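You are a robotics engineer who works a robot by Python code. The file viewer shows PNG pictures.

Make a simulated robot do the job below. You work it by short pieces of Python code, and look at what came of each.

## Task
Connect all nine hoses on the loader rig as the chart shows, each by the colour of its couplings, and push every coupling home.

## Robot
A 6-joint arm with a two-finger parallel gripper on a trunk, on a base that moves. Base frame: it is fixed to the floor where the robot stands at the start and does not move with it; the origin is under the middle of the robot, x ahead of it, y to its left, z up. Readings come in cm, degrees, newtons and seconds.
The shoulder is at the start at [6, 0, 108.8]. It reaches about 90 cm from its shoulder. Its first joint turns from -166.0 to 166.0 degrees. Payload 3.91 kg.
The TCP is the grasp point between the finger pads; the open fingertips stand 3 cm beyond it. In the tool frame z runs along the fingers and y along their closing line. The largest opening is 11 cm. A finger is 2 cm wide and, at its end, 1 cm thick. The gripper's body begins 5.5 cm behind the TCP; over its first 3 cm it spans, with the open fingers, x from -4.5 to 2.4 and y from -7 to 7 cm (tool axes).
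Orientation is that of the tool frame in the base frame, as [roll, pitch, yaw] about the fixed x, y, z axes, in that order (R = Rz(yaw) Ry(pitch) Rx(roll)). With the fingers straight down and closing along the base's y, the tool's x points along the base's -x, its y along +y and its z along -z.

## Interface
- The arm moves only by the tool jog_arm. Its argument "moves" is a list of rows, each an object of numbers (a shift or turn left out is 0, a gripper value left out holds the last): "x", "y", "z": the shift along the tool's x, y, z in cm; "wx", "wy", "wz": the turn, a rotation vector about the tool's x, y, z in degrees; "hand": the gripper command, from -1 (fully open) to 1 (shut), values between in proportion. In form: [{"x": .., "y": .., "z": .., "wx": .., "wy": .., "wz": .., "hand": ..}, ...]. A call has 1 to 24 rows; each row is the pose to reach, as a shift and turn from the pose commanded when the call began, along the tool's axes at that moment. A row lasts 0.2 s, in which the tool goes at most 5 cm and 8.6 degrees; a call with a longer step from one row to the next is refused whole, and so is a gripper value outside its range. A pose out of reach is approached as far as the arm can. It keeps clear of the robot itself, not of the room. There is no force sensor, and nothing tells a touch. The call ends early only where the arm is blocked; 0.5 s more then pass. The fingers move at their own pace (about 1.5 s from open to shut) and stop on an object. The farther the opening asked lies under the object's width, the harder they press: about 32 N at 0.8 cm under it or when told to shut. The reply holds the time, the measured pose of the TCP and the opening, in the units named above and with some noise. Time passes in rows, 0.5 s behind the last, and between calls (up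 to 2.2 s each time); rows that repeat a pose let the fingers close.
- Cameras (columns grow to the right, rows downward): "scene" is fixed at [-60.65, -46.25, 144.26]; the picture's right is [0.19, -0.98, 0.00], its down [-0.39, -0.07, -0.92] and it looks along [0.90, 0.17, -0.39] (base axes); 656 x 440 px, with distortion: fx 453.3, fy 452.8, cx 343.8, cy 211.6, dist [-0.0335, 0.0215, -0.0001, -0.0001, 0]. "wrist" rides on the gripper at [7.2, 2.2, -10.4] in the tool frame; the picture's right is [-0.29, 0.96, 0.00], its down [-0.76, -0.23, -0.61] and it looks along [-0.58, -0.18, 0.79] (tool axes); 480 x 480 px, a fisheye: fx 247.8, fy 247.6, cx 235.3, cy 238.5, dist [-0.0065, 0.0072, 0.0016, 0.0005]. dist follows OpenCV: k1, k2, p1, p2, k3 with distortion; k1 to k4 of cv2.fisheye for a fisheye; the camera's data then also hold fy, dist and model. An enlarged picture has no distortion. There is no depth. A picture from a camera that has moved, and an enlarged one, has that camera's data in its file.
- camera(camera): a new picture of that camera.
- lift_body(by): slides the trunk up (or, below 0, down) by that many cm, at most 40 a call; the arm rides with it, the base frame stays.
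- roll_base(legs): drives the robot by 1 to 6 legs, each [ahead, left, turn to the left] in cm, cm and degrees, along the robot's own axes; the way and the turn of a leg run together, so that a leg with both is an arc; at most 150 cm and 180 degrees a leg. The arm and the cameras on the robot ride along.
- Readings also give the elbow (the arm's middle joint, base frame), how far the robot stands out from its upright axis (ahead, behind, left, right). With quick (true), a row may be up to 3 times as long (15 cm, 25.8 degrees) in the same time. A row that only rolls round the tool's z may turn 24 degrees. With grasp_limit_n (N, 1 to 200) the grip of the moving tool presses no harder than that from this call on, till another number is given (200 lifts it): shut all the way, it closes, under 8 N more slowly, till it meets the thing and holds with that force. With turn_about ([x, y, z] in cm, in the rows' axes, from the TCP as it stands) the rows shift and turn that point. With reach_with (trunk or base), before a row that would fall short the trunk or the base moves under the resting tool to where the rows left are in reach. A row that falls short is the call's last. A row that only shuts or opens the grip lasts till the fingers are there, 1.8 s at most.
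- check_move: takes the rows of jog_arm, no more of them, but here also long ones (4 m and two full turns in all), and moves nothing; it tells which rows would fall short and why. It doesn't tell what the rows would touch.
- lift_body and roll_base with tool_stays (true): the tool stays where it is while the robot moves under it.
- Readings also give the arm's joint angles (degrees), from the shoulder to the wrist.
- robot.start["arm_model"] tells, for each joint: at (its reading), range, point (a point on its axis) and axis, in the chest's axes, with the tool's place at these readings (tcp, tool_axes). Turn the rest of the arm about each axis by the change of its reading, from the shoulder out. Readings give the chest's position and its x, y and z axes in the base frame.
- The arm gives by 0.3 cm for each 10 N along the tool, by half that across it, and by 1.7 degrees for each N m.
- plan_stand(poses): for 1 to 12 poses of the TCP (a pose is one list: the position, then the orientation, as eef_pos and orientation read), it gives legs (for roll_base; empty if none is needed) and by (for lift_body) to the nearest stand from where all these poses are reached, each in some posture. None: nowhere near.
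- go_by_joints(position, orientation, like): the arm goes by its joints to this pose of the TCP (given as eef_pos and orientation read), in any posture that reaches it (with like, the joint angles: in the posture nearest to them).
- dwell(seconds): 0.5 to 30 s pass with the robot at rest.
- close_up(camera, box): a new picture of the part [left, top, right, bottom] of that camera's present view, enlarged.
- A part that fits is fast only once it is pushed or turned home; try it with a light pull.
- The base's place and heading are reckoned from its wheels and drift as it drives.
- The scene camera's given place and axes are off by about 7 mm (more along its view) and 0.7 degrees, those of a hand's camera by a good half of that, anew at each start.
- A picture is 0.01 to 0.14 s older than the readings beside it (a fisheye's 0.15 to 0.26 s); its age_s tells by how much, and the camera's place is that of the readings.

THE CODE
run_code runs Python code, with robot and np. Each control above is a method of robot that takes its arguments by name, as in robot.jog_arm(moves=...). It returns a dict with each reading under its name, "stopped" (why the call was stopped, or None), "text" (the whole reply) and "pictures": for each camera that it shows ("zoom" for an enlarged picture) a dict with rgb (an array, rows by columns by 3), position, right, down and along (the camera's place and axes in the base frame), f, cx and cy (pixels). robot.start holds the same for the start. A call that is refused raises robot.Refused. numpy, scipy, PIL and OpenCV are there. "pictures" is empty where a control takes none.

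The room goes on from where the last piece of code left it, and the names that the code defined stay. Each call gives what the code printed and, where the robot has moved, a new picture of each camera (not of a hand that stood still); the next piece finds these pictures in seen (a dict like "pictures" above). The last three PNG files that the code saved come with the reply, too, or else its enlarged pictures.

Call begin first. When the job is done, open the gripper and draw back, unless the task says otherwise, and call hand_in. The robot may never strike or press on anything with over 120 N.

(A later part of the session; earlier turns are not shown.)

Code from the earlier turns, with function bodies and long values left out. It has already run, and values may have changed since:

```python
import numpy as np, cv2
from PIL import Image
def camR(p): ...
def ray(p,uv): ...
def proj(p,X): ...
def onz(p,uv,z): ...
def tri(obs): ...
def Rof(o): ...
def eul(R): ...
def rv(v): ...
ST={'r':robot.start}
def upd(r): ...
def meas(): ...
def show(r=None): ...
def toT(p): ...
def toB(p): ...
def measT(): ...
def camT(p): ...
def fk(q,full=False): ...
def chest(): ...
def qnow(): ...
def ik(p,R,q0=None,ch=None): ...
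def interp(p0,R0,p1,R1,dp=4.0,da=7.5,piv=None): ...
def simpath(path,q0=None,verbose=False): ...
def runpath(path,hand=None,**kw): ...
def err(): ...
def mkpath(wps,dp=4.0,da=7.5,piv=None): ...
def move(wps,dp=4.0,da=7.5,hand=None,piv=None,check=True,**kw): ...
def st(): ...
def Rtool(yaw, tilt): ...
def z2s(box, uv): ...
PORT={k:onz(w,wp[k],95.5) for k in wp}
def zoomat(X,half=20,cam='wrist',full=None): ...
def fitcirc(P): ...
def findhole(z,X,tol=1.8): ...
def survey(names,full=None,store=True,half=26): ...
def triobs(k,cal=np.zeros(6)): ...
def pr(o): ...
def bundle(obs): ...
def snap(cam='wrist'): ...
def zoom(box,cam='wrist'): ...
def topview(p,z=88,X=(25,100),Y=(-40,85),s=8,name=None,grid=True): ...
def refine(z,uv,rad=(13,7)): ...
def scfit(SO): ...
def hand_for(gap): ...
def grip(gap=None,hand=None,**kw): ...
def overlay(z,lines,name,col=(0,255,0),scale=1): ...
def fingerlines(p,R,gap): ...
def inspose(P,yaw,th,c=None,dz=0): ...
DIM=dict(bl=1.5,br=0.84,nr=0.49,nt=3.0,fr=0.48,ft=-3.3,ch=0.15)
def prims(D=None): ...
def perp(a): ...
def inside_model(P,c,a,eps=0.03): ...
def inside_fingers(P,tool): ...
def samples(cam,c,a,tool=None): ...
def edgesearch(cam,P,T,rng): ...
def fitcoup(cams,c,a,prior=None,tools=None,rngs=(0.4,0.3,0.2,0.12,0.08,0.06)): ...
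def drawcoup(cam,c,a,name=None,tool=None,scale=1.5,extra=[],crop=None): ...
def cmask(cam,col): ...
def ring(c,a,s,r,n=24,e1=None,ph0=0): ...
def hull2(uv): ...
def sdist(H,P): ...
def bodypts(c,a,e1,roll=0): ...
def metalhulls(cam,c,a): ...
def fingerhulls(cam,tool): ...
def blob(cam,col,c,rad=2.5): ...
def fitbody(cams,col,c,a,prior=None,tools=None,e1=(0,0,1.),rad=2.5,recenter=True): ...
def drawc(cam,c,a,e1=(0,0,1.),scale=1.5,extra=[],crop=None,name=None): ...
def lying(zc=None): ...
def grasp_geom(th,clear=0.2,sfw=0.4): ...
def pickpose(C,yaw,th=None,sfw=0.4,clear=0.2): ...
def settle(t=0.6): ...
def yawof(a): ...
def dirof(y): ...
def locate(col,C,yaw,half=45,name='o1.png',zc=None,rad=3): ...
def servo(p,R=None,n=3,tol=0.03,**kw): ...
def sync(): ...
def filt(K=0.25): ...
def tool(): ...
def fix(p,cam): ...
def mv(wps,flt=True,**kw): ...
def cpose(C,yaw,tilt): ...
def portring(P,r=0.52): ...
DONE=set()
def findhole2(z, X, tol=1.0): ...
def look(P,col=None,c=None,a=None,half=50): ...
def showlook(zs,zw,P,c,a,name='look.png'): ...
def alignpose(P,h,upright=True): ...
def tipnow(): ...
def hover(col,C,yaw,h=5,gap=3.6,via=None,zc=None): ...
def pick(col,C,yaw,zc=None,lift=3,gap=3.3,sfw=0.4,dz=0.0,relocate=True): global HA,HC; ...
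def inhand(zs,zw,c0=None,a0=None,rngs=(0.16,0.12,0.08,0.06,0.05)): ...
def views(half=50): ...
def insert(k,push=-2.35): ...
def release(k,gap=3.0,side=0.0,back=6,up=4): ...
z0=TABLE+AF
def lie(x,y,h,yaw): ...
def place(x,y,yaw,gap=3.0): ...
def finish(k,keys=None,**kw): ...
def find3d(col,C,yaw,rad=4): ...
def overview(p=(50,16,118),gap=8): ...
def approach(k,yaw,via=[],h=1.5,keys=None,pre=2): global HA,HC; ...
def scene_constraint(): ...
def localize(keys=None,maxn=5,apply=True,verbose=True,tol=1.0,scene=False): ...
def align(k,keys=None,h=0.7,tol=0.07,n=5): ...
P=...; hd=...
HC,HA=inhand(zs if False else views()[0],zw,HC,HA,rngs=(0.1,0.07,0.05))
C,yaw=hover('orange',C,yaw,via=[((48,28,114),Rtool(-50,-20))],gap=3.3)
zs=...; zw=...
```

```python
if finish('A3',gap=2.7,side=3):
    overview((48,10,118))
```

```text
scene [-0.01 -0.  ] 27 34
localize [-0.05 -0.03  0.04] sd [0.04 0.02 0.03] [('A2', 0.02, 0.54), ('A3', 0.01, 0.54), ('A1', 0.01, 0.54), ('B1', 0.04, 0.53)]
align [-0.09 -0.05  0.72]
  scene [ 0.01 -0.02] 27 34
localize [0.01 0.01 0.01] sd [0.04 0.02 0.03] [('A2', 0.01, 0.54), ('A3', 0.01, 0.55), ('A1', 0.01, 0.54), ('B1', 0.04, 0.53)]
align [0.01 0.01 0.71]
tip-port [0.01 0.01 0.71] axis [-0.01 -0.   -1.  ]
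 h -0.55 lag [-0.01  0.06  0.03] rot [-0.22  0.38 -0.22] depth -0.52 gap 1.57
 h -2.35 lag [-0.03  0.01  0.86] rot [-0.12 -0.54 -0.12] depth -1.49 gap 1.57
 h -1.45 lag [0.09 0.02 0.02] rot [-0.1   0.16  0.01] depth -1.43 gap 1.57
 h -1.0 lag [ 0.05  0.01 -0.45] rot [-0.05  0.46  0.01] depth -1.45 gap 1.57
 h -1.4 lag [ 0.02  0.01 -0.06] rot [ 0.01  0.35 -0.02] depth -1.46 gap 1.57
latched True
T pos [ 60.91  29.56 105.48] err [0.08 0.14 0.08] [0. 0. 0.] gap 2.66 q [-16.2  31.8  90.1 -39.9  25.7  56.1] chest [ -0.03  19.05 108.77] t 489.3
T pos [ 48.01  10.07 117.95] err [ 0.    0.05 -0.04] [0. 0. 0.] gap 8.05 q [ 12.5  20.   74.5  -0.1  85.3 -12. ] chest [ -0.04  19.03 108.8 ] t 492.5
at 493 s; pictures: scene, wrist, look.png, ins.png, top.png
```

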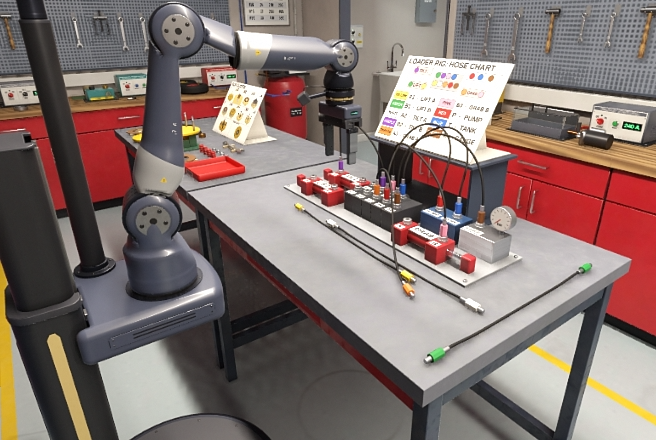

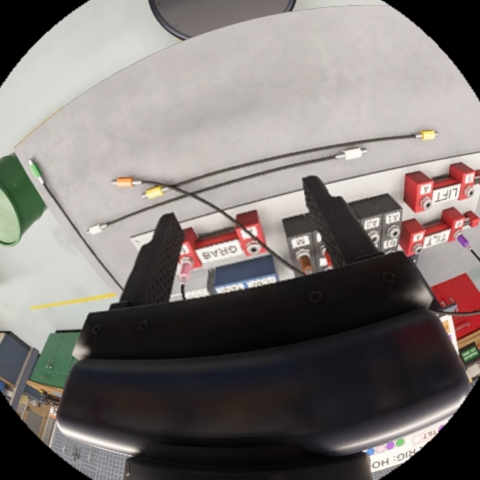

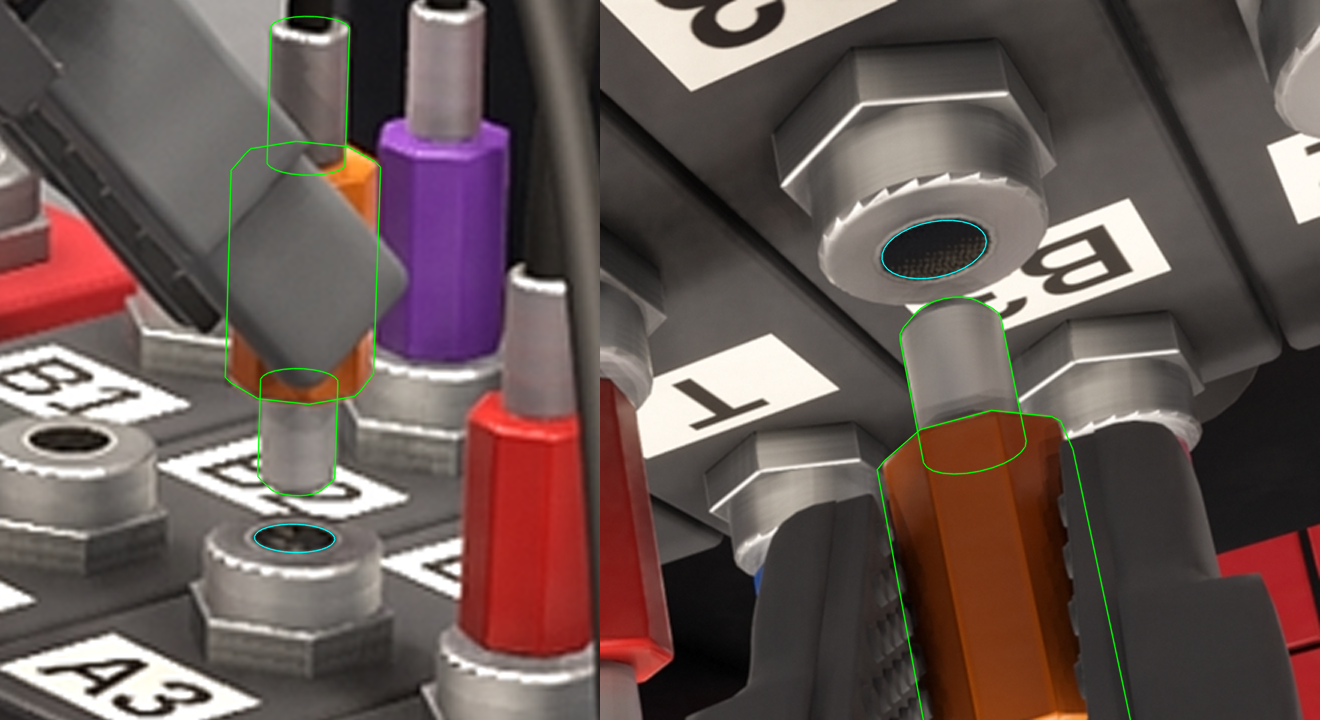

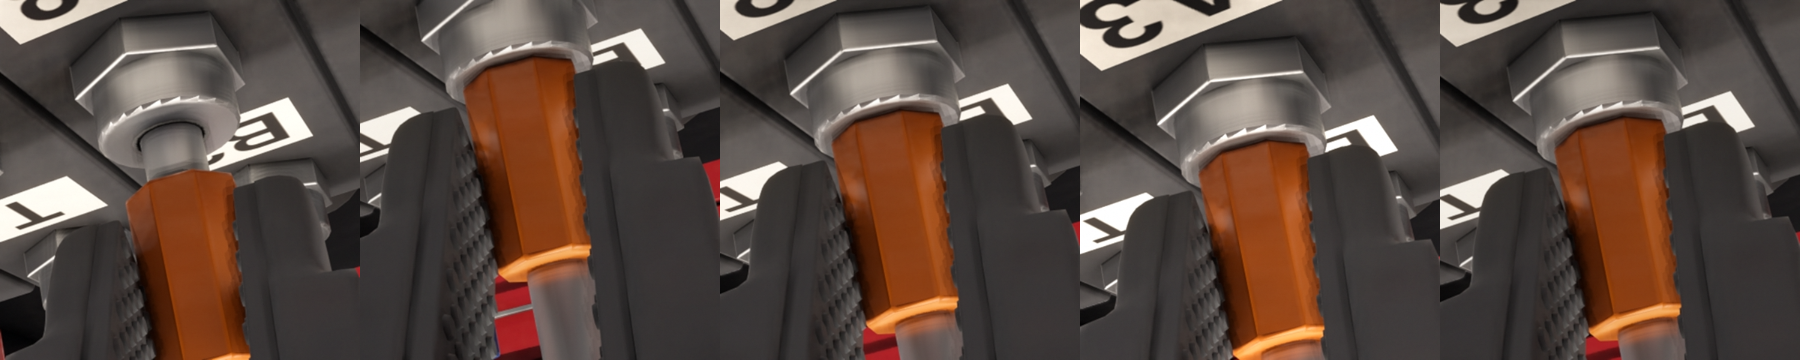

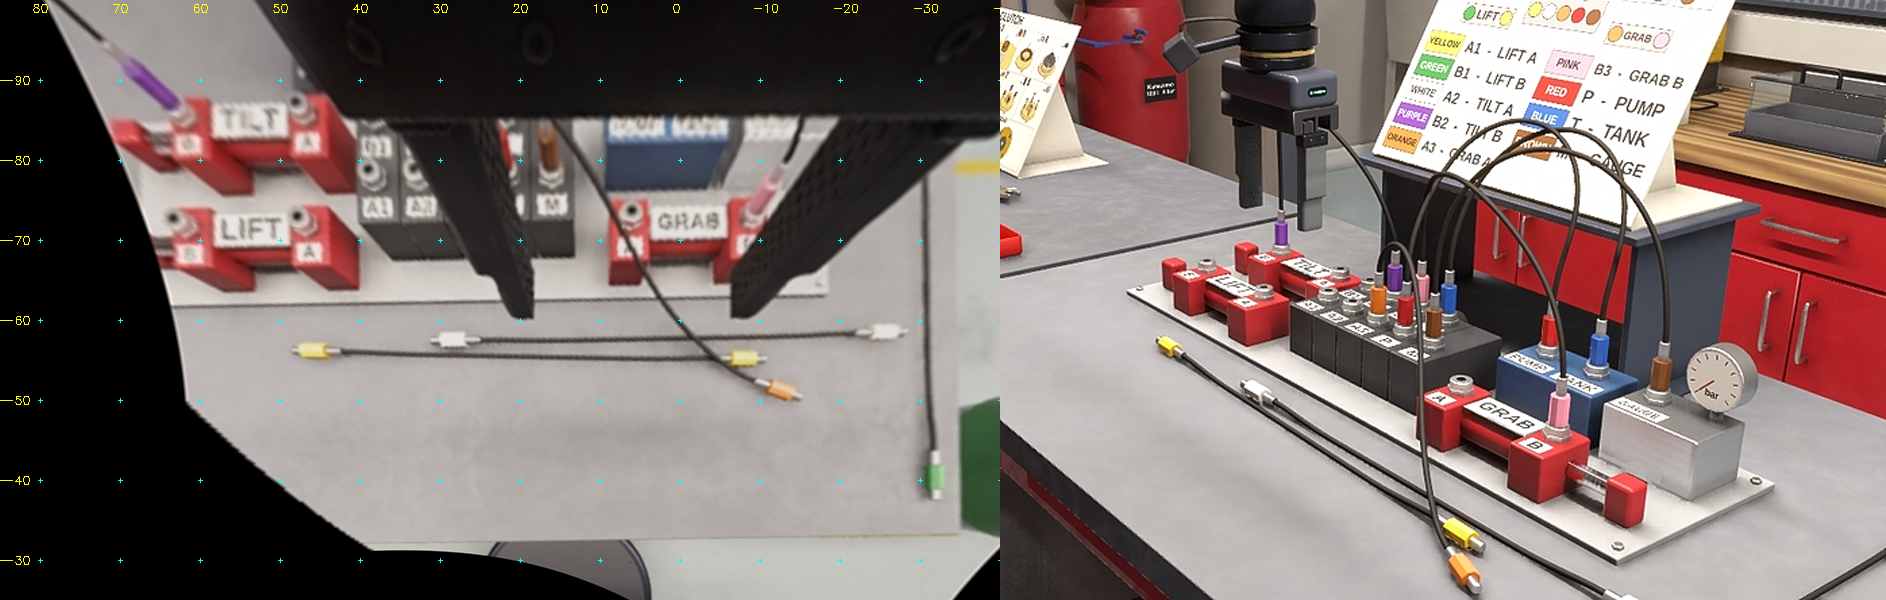

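```python
C=np.array([51.1,-12.4,z0]);yaw=-112
C,yaw=hover('orange',C,yaw,via=[((47,-4,114),Rtool(40,-20))],gap=3.3)
pick('orange',C,yaw,gap=3.0)
if 1.45<ST['r']['finger_gap']<1.75:
    mv([cpose((50,-10,100),68,-25),cpose((53,-4,104),45,15),cpose((60,3,104),18,40)],dp=2.5,da=6); st()
    zs,zw=approach('GRABA',10)
```

```text
sim 0.0 8.6 [ 16.75  62.04  69.53 -55.11  68.33 -53.16] [ 14.67  22.25  65.58 -55.11  68.33 -64.15] [ 22.27  62.04  72.56  -2.11  91.81 -20.61]
T pos [52.32 -9.65 95.64] err [ 0.09  0.02 -0.09] [0. 0. 0.] gap 3.3 q [ 15.7  56.7  69.7 -53.1  72.  -57.3] chest [  0.01  19.01 108.8 ] t 497.1
orange at [ 51.1  -12.22  88.75] yaw -109.8 [0.023]
orange at [ 51.09 -12.18  88.75] yaw -109.9 [0.023]
T pos [ 51.69 -10.36  90.76] err [-0.04  0.   -0.  ] [0. 0. 0.] gap 3.01 q [ 16.6  61.1  71.8 -56.4  66.1 -53.1] chest [ -0.08  19.   108.89] t 499.4
gap 1.6
T pos [ 51.6  -10.52  93.63] err [-0.1  -0.12 -0.1 ] [0. 0. 0.] gap 1.6 q [ 16.7  57.5  72.3 -55.4  67.7 -56. ] chest [ -0.08  18.99 108.89] t 501.2
T pos [ 58.1    2.4  106.06] err [-0.01  0.08  0.09] [0. 0. 0.] gap 1.6 q [ 28.2  32.5  87.7  47.   39.3 -77.8] chest [ -0.11  18.99 108.89] t 505.7
sim 0.0 11.6 [ 17.44  47.05  79.69  47.09  23.38 -65.91] [ 17.44  35.38  78.52  38.4   23.38 -68.5 ] [ 23.19  47.05  84.92  47.09  33.61 -56.9 ]
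localize [-0.04  0.11 -0.06] sd [0.17 0.03 0.11] [('GRABA', 0.0, 0.55)]
T pos [ 66.29   6.95 101.44] err [-0.11  0.04 -0.03] [0. 0. 0.] gap 1.6 q [ 17.4  42.7  79.3  40.   26.7 -58.2] chest [ -0.08  19.   108.89] t 508.1
inhand [ 0.08  0.03 -0.1 ] pitch 49.2 side 0.3 [(36, 53), (32, 35)]
tip-port [-0.23  0.12  1.44] axis [-0.01 -0.   -1.  ]
at 508 s; pictures: scene, wrist, o1.png, pick.png, look.png
```

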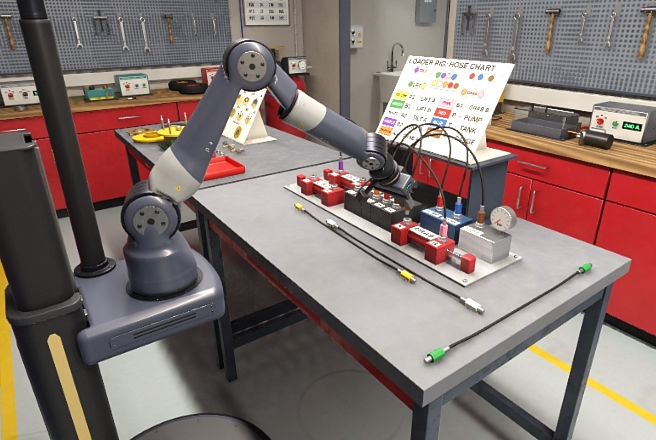

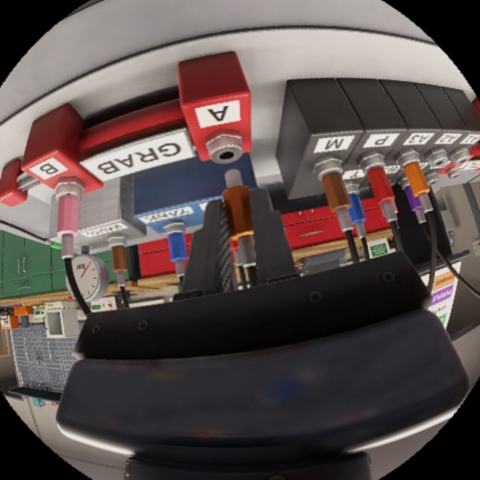

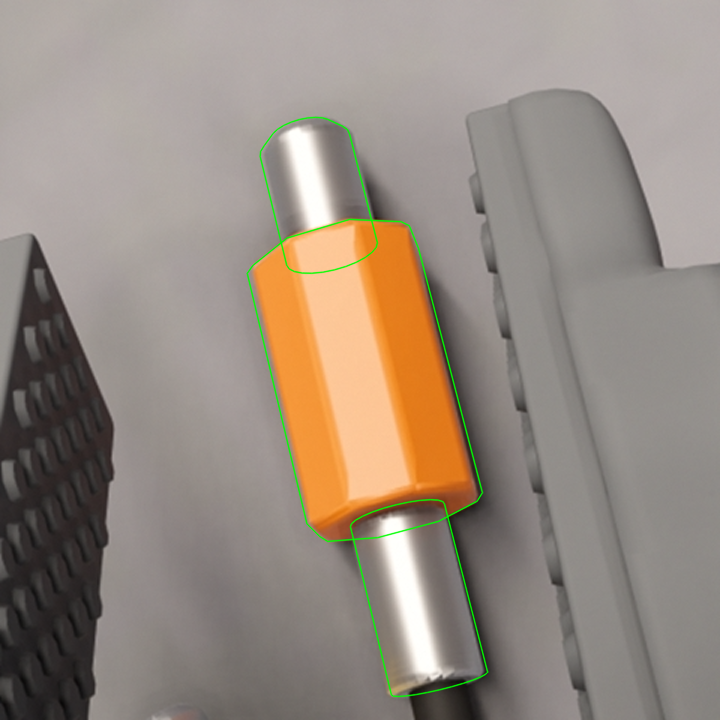

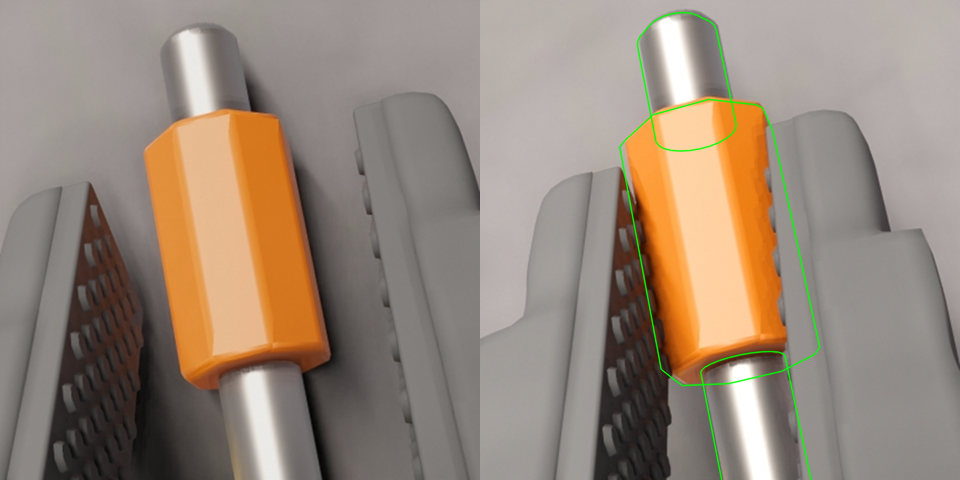

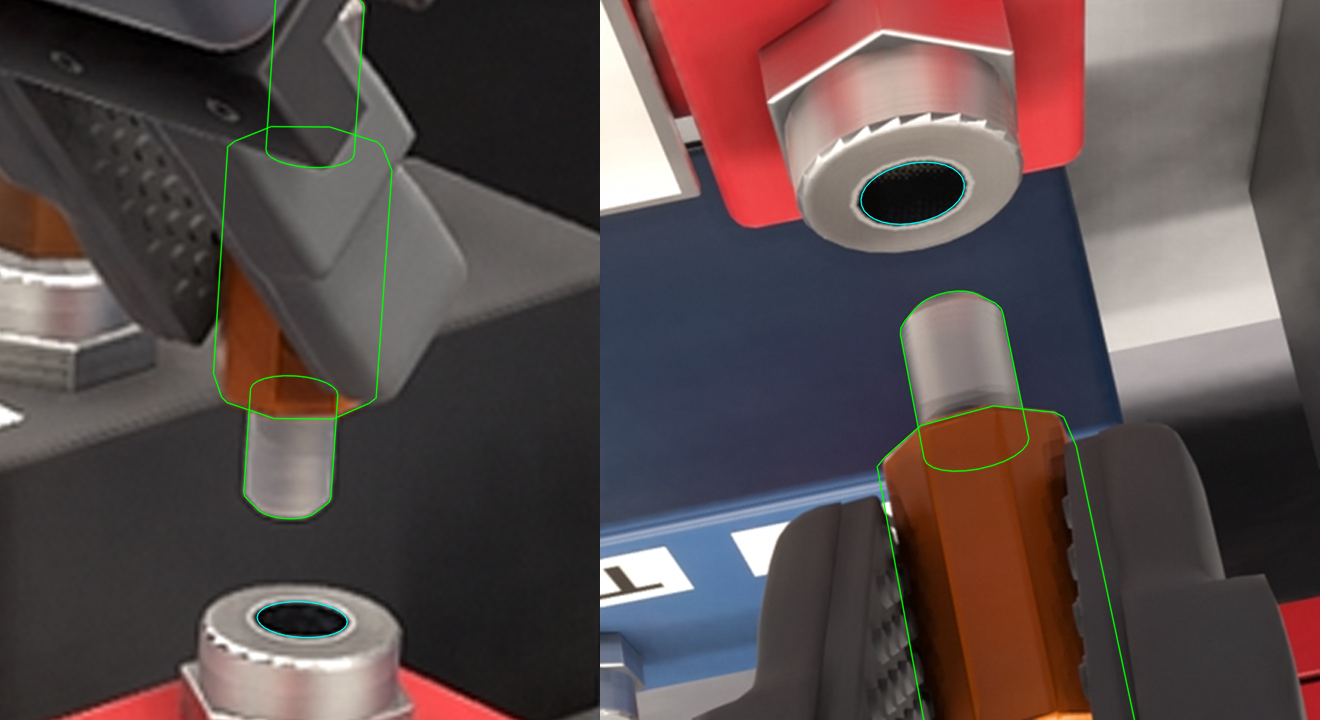

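```python
if finish('GRABA'):
    overview((48,30,118))
```

```text
scene [ 0.04 -0.02] 22 23
localize [ 0.02 -0.04 -0.06] sd [0.05 0.03 0.04] [('GRABA', 0.01, 0.55)]
align [ 0.01 -0.03  0.64]
tip-port [ 0.01 -0.03  0.64] axis [-0.  0. -1.]
 h -0.55 lag [-0.23 -0.01  0.07] rot [0.23 0.15 0.13] depth -0.48 gap 1.6
 h -2.35 lag [-0.17  0.18  0.93] rot [ 0.35 -0.54  0.13] depth -1.42 gap 1.6
 h -1.45 lag [-0.06  0.19  0.07] rot [0.32 0.07 0.2 ] depth -1.38 gap 1.6
 h -1.0 lag [ 0.    0.04 -0.19] rot [0.16 0.55 0.03] depth -1.19 gap 1.6
 h -1.4 lag [-0.04  0.01  0.2 ] rot [0.17 0.45 0.03] depth -1.2 gap 1.6
latched False
at 517 s; pictures: scene, wrist, look.png, ins.png
```

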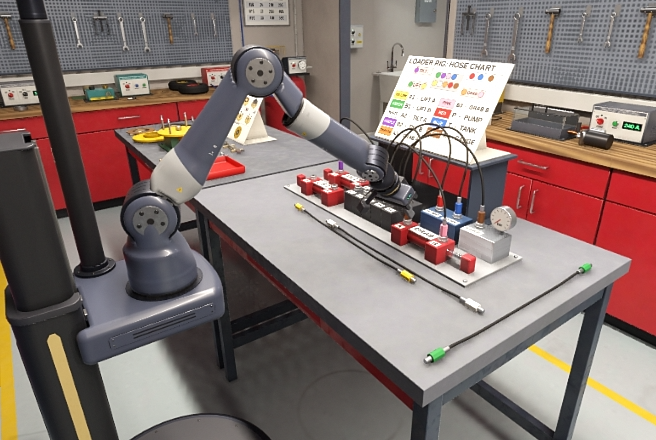

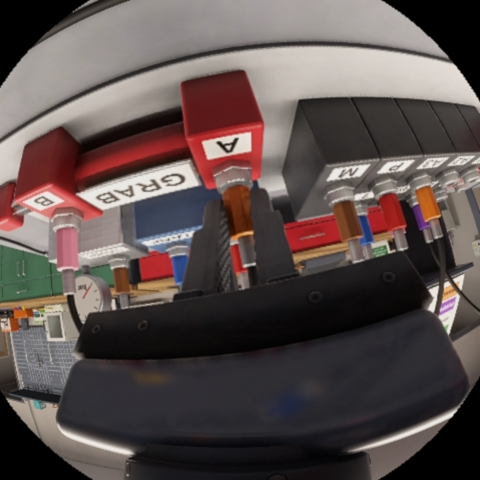

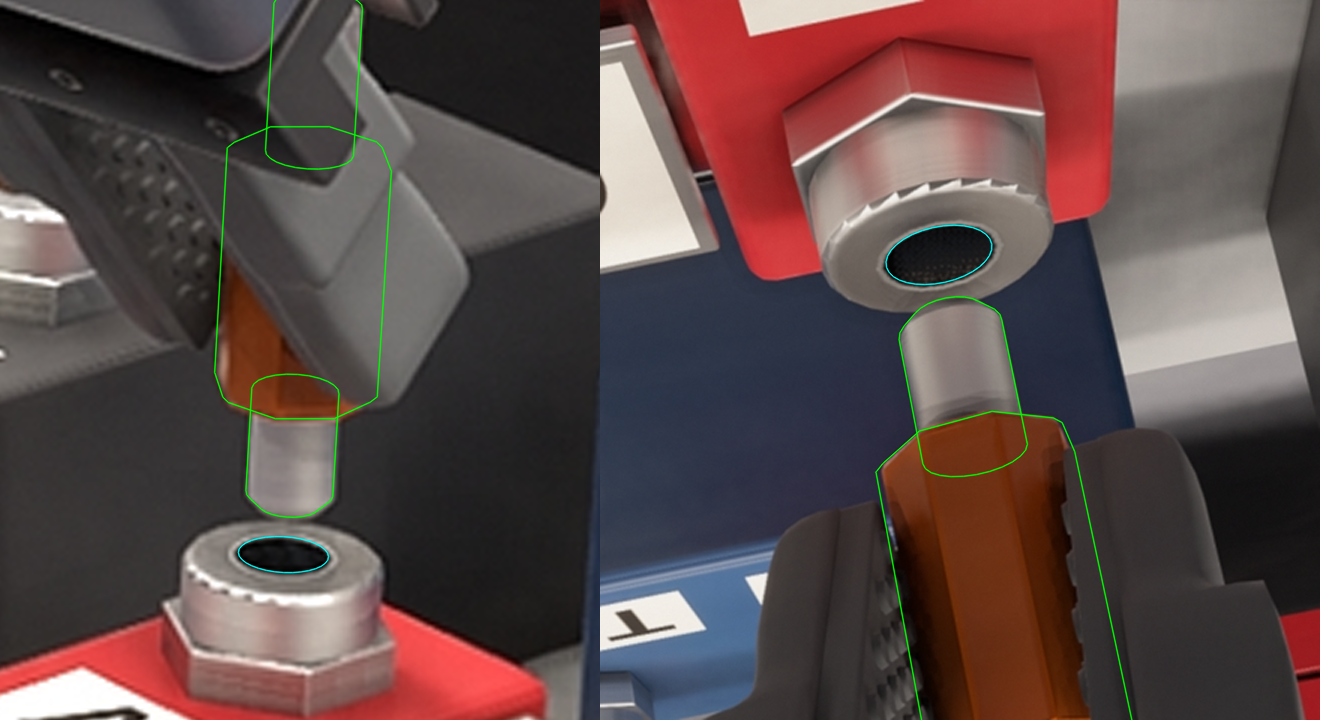

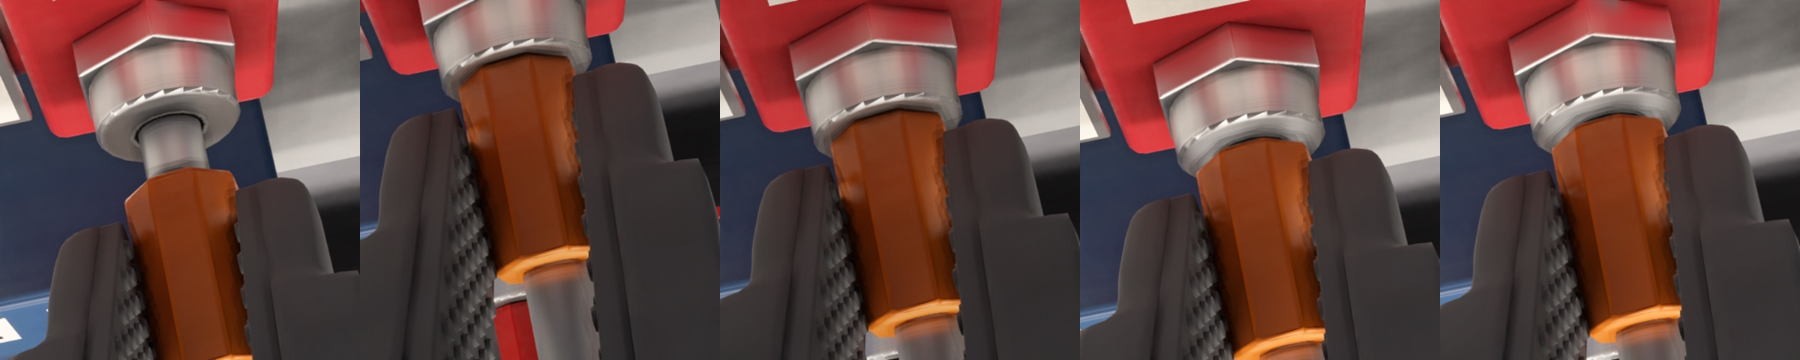

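```python
P=PORT['GRABA']
BOX=[195,135,275,215]
ims=[];ref=None
def vshift(a,b):
    ga=a.astype(np.float32).mean(2);gb=b.astype(np.float32).mean(2)
    t=ga[170:265,130:330]
    m=cv2.matchTemplate(gb,t,cv2.TM_CCOEFF_NORMED);j,i=np.unravel_index(m.argmax(),m.shape);return i-130,j-170,round(float(m.max()),2)
for h in (-1.4,-2.3,-1.5,-1.3,-1.2,-1.1,-1.0,-0.9,-1.4,-2.3,-1.55):
    mv([alignpose(P,h,False)],dp=0.3,flt=False); settle(0.5); e=err()
    z=zoom(BOX)
    if ref is None: ref=z['rgb']
    print(h,'lag',e[0][2].round(2),'rot',e[1],'shift px',vshift(ref,z['rgb']),'px/cm',round(z['f']/13.3))
    ims.append(z['rgb'][130:370,100:380])
Image.fromarray(np.vstack([np.hstack(ims[:6]),np.hstack(ims[6:]+[ims[0]*0])])).save('o1.png')
```

```text
-1.4 lag 0.19 rot [0.16 0.55 0.03] shift px (np.int64(0), np.int64(0), 1.0) px/cm 102
-2.3 lag 0.8 rot [ 0.13 -0.17  0.1 ] shift px (np.int64(3), np.int64(16), 0.99) px/cm 102
-1.5 lag 0.04 rot [0.02 0.42 0.  ] shift px (np.int64(3), np.int64(15), 0.99) px/cm 102
-1.3 lag -0.17 rot [0.21 0.66 0.1 ] shift px (np.int64(4), np.int64(14), 0.99) px/cm 102
-1.2 lag -0.09 rot [0.14 0.65 0.03] shift px (np.int64(2), np.int64(6), 1.0) px/cm 102
-1.1 lag -0.14 rot [0.14 0.65 0.03] shift px (np.int64(1), np.int64(-1), 0.99) px/cm 102
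-1.0 lag -0.15 rot [0.27 0.77 0.26] shift px (np.int64(-1), np.int64(-7), 1.0) px/cm 102
-0.9 lag -0.06 rot [0.27 0.77 0.26] shift px (np.int64(-2), np.int64(-13), 0.99) px/cm 102
-1.4 lag 0.43 rot [0.23 0.15 0.13] shift px (np.int64(-2), np.int64(-12), 0.99) px/cm 102
-2.3 lag 0.84 rot [ 0.37 -0.23  0.2 ] shift px (np.int64(5), np.int64(15), 0.98) px/cm 102
-1.55 lag 0.12 rot [0.4  0.49 0.23] shift px (np.int64(5), np.int64(14), 0.98) px/cm 102
at 530 s; pictures: scene, wrist, o1.png
```

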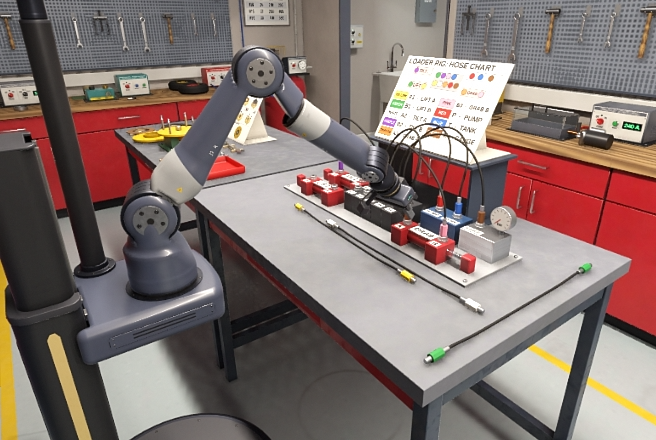

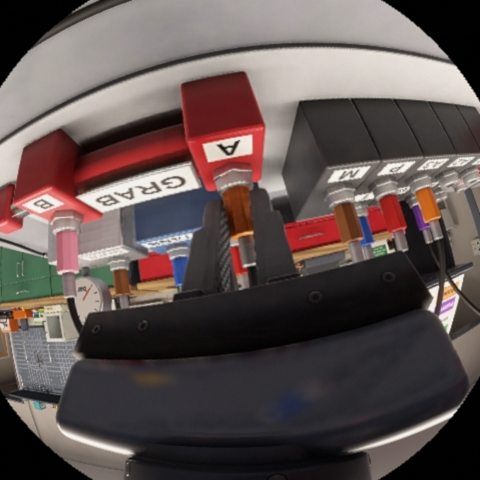

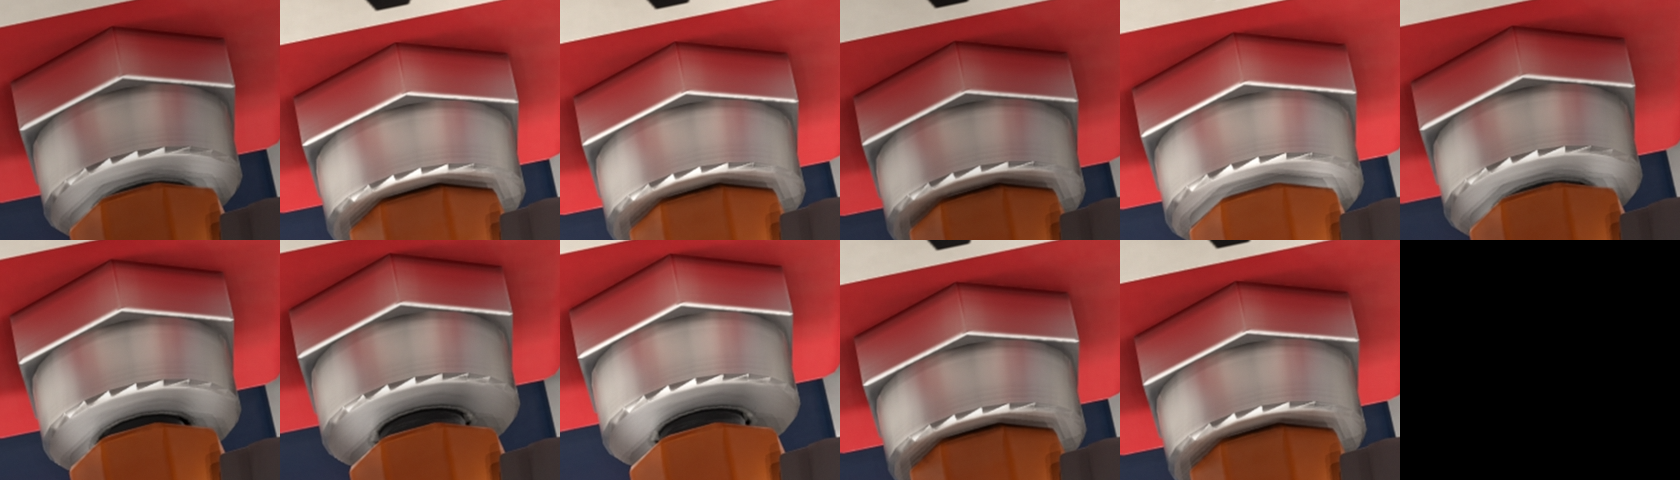

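```python
def probe(hs,P,ref=None):
    ims=[]
    for h in hs:
        r=mv([alignpose(P,h,False)],dp=0.3,flt=False); settle(0.5); e=err()
        z=zoom(BOX)
        if ref is None: ref=z['rgb']
        s=vshift(ref,z['rgb'])
        print(h,'lag',e[0],'rot',e[1],'shift px',int(s[0]),int(s[1]),s[2],'gap',ST['r']['finger_gap'])
        ims.append(z['rgb'][130:480,100:380])
    while len(ims)%6: ims.append(ims[0]*0)
    Image.fromarray(np.vstack([np.hstack(ims[i:i+6]) for i in range(0,len(ims),6)])).save('o1.png')
    return ref
ref=probe((-1.55,-2.4,-2.7,-1.5,-1.3,-1.2,-1.1,-1.0,-1.45),P)
```

```text
-1.55 lag [-0.07 -0.08  0.1 ] rot [0.4  0.49 0.23] shift px 0 0 1.0 gap 1.6
-2.4 lag [-0.11 -0.07  0.92] rot [ 0.26 -0.45  0.27] shift px 0 1 0.99 gap 1.6
-2.7 lag [-0.06 -0.08  1.24] rot [ 0.31 -0.75  0.27] shift px 0 2 0.99 gap 1.6
-1.5 lag [ 0.02 -0.08  0.08] rot [0.23 0.15 0.03] shift px 0 0 1.0 gap 1.6
-1.3 lag [-0.04 -0.1  -0.14] rot [0.32 0.48 0.26] shift px -1 0 1.0 gap 1.6
-1.2 lag [-0.05  0.03 -0.16] rot [0.29 0.67 0.26] shift px -2 -1 0.99 gap 1.6
-1.1 lag [-0.09 -0.06 -0.08] rot [0.38 0.59 0.33] shift px -4 -14 0.99 gap 1.6
-1.0 lag [-0.11  0.02 -0.14] rot [0.21 0.66 0.2 ] shift px -6 -21 0.98 gap 1.6
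-1.45 lag [-0.17  0.01  0.29] rot [0.17 0.04 0.07] shift px -5 -21 0.99 gap 1.6
at 539 s; pictures: scene, wrist, o1.png
```

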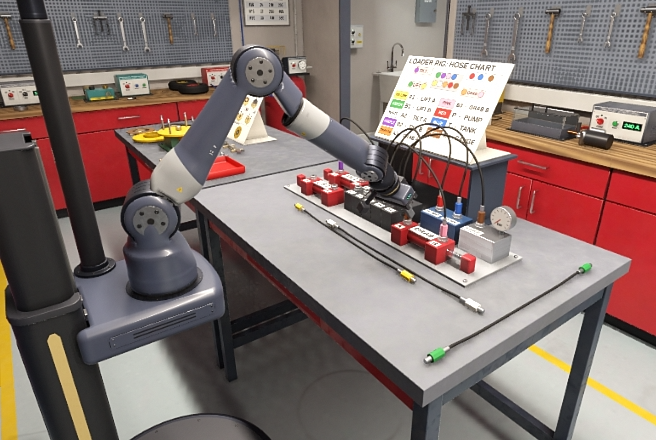

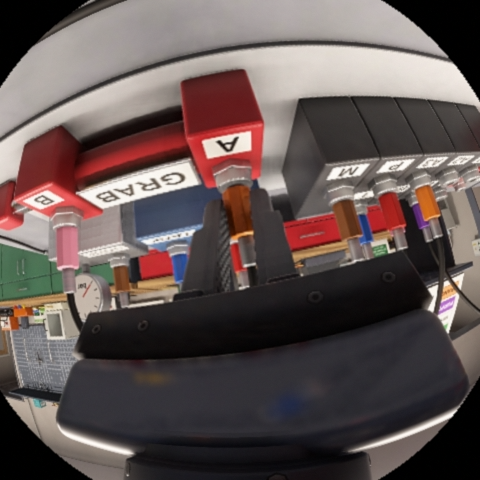

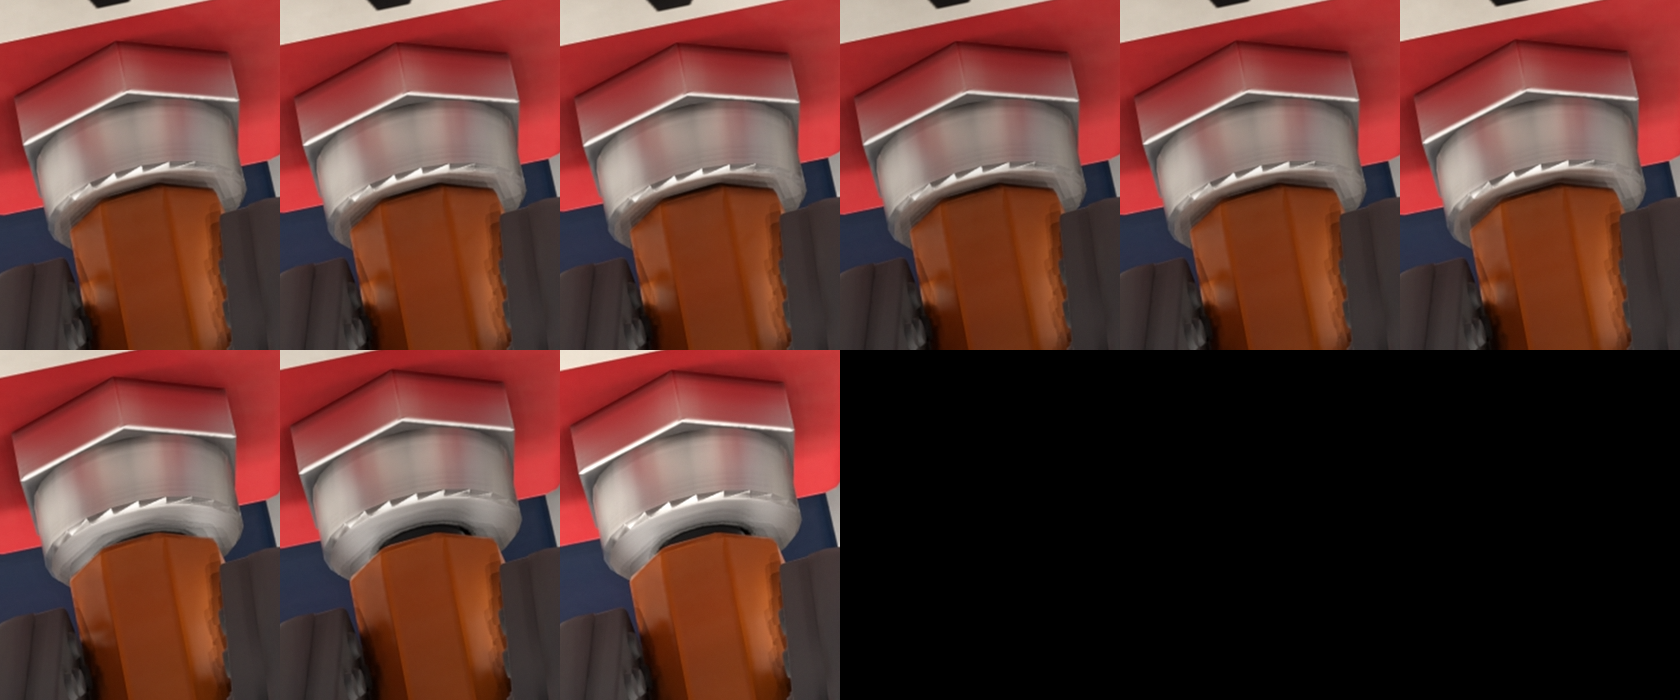

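```python
ref=probe((-2.4,-1.65),P,ref)
DONE.add('GRABA'); grip(3.0); settle(0.5)
z=zoom(BOX); print(vshift(ref,z['rgb']))
release('GRABA')
# side views of the seated couplings
def inspect(keys,name='insp.png',hw=2.0):
    full=snap();ims=[]
    for k in keys:
        X=PORT[k]+[0,0,0.2];d=np.linalg.norm(X-full['position'])
        z=zoomat(X,float(np.clip(248*hw/d,14,60)),full=full)
        v=X-z['position'];el=np.degrees(np.arcsin(-v[2]/d))
        im=cv2.resize(z['rgb'],(400,400),interpolation=cv2.INTER_CUBIC)[::-1,::-1].copy()
        cv2.putText(im,'%s el%.0f d%.0f'%(k,el,d),(5,390),0,0.7,(0,255,0),2);ims.append(im)
    while len(ims)%4: ims.append(ims[0]*0)
    Image.fromarray(np.vstack([np.hstack(ims[i:i+4]) for i in range(0,len(ims),4)])).save(name)
mv([((60,17,99.5),Rtool(0,36))],dp=2); settle(); st(); print(snap()['position'])
inspect(['A3','P','M','GRABA','B2','B3','T','PUMP'])
```

```text
-2.4 lag [-0.12  0.01  1.03] rot [ 0.28 -0.55  0.17] shift px -1 2 0.99 gap 1.6
-1.65 lag [-0.03  0.02  0.32] rot [0.17 0.04 0.07] shift px -1 1 1.0 gap 1.6
(np.int64(4), np.int64(18), 0.98)
T pos [ 57.16   5.18 103.8 ] err [-0.14 -0.02 -0.03] [0. 0. 0.] gap 2.96 q [ 23.6  30.5  95.7  51.2  27.2 -74.2] chest [ -0.03  18.96 108.77] t 546.1
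T pos [60.07 16.99 99.73] err [ 0.05 -0.01  0.17] [0. 0. 0.] gap 2.96 q [ 3.4 35.  95.1  6.8 14.2 -9.1] chest [ -0.02  19.   108.77] t 548.6
[ 47.97  19.08 103.37]
at 549 s; pictures: scene, wrist, o1.png, insp.png
```

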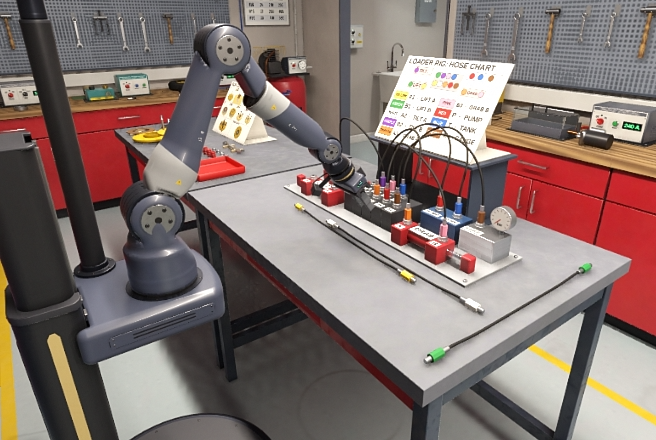

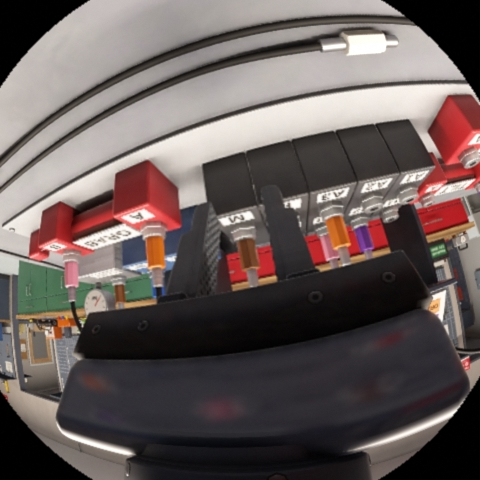

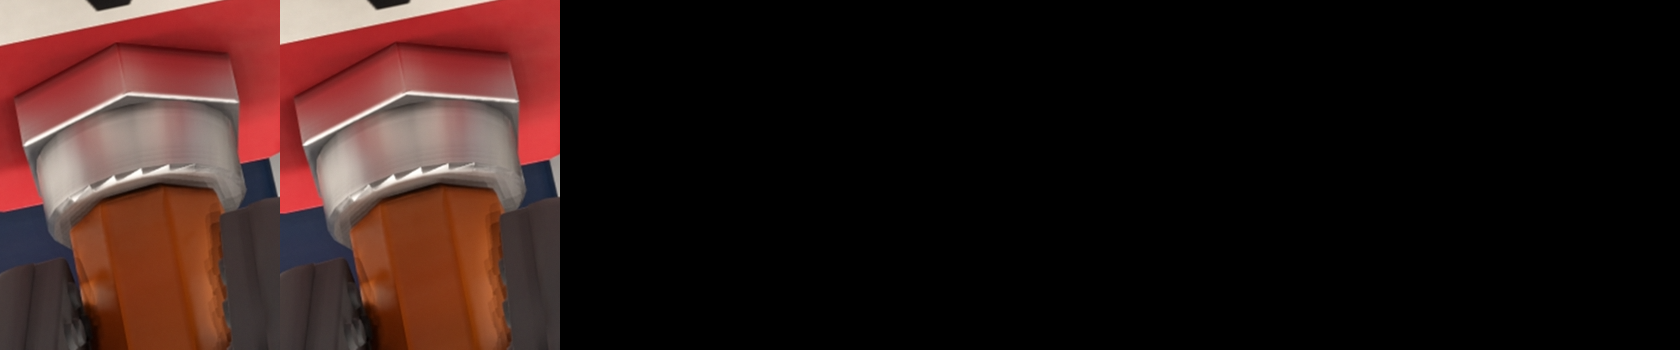

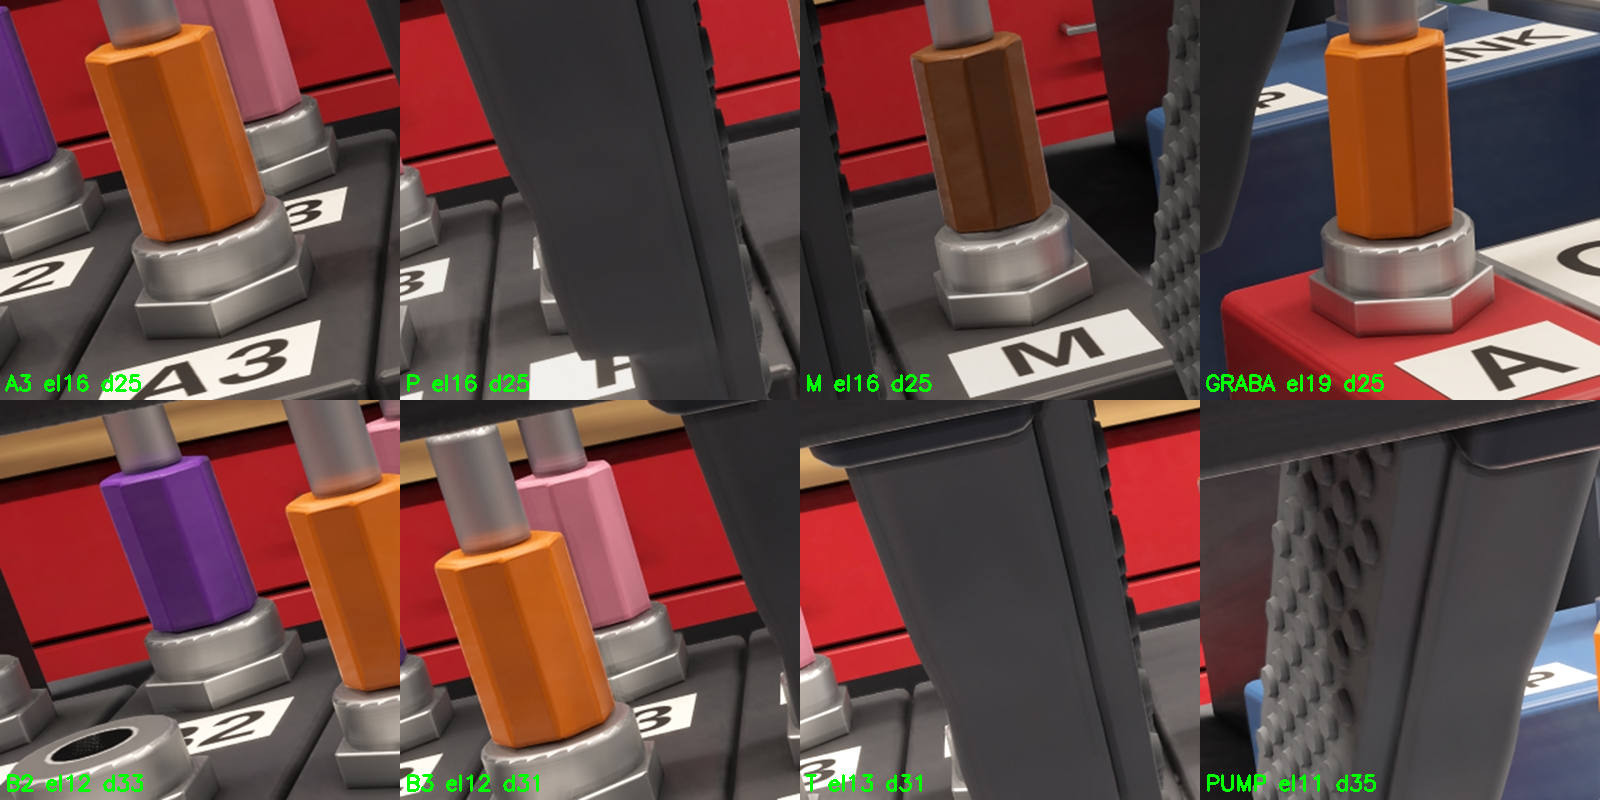

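```python
wps=[((58,12,100),Rtool(25,42)),((58,10,96.9),Rtool(28,54))]
w_,j_,qs=simpath(mkpath(wps,2,4)); print(w_,j_); print(qs)
if w_<0.1 and j_<30:
    mv(wps,dp=2,da=4,hand=-1); settle(1.0); st(); print(snap()['position'])
    inspect(['A3','P','M','GRABA','B2','B3','T','PUMP','TANK','GAUGE','GRABB','TILTB'],hw=1.6)
```

```text
6.85123996718594e-11 19.0617935722262
[[   5.3    34.72   96.26   21.95   13.54  -28.16]
 [   7.49   34.53   96.91   36.72   14.63  -47.04]
 [   9.7    34.48   97.33   47.94   16.82  -62.42]
 [  11.92   34.57   97.52   55.47   19.72  -74.13]
 [  14.13   34.79   97.47   60.18   23.05  -83.02]
 [  16.3    35.14   97.2    62.93   26.63  -89.95]
 [  18.42   35.62   96.7    64.36   30.34  -95.55]
 [  20.03   37.2    97.65   73.42   31.63 -106.19]
 [  21.61   39.     98.35   81.28   33.76 -115.73]
 [  23.17   41.     98.8    87.76   36.53 -123.96]
 [  24.7    43.19   99.     92.91   39.78 -130.91]]
T pos [57.79  9.98 96.9 ] err [-0.16 -0.01  0.  ] [-0.14  0.15 -0.28] gap 11.02 q [  24.9   43.2   99.3   93.3   40.  -131.3] chest [ -0.01  18.96 108.77] t 552.1
[45.78  5.99 96.76]
at 552 s; pictures: scene, wrist, insp.png
```

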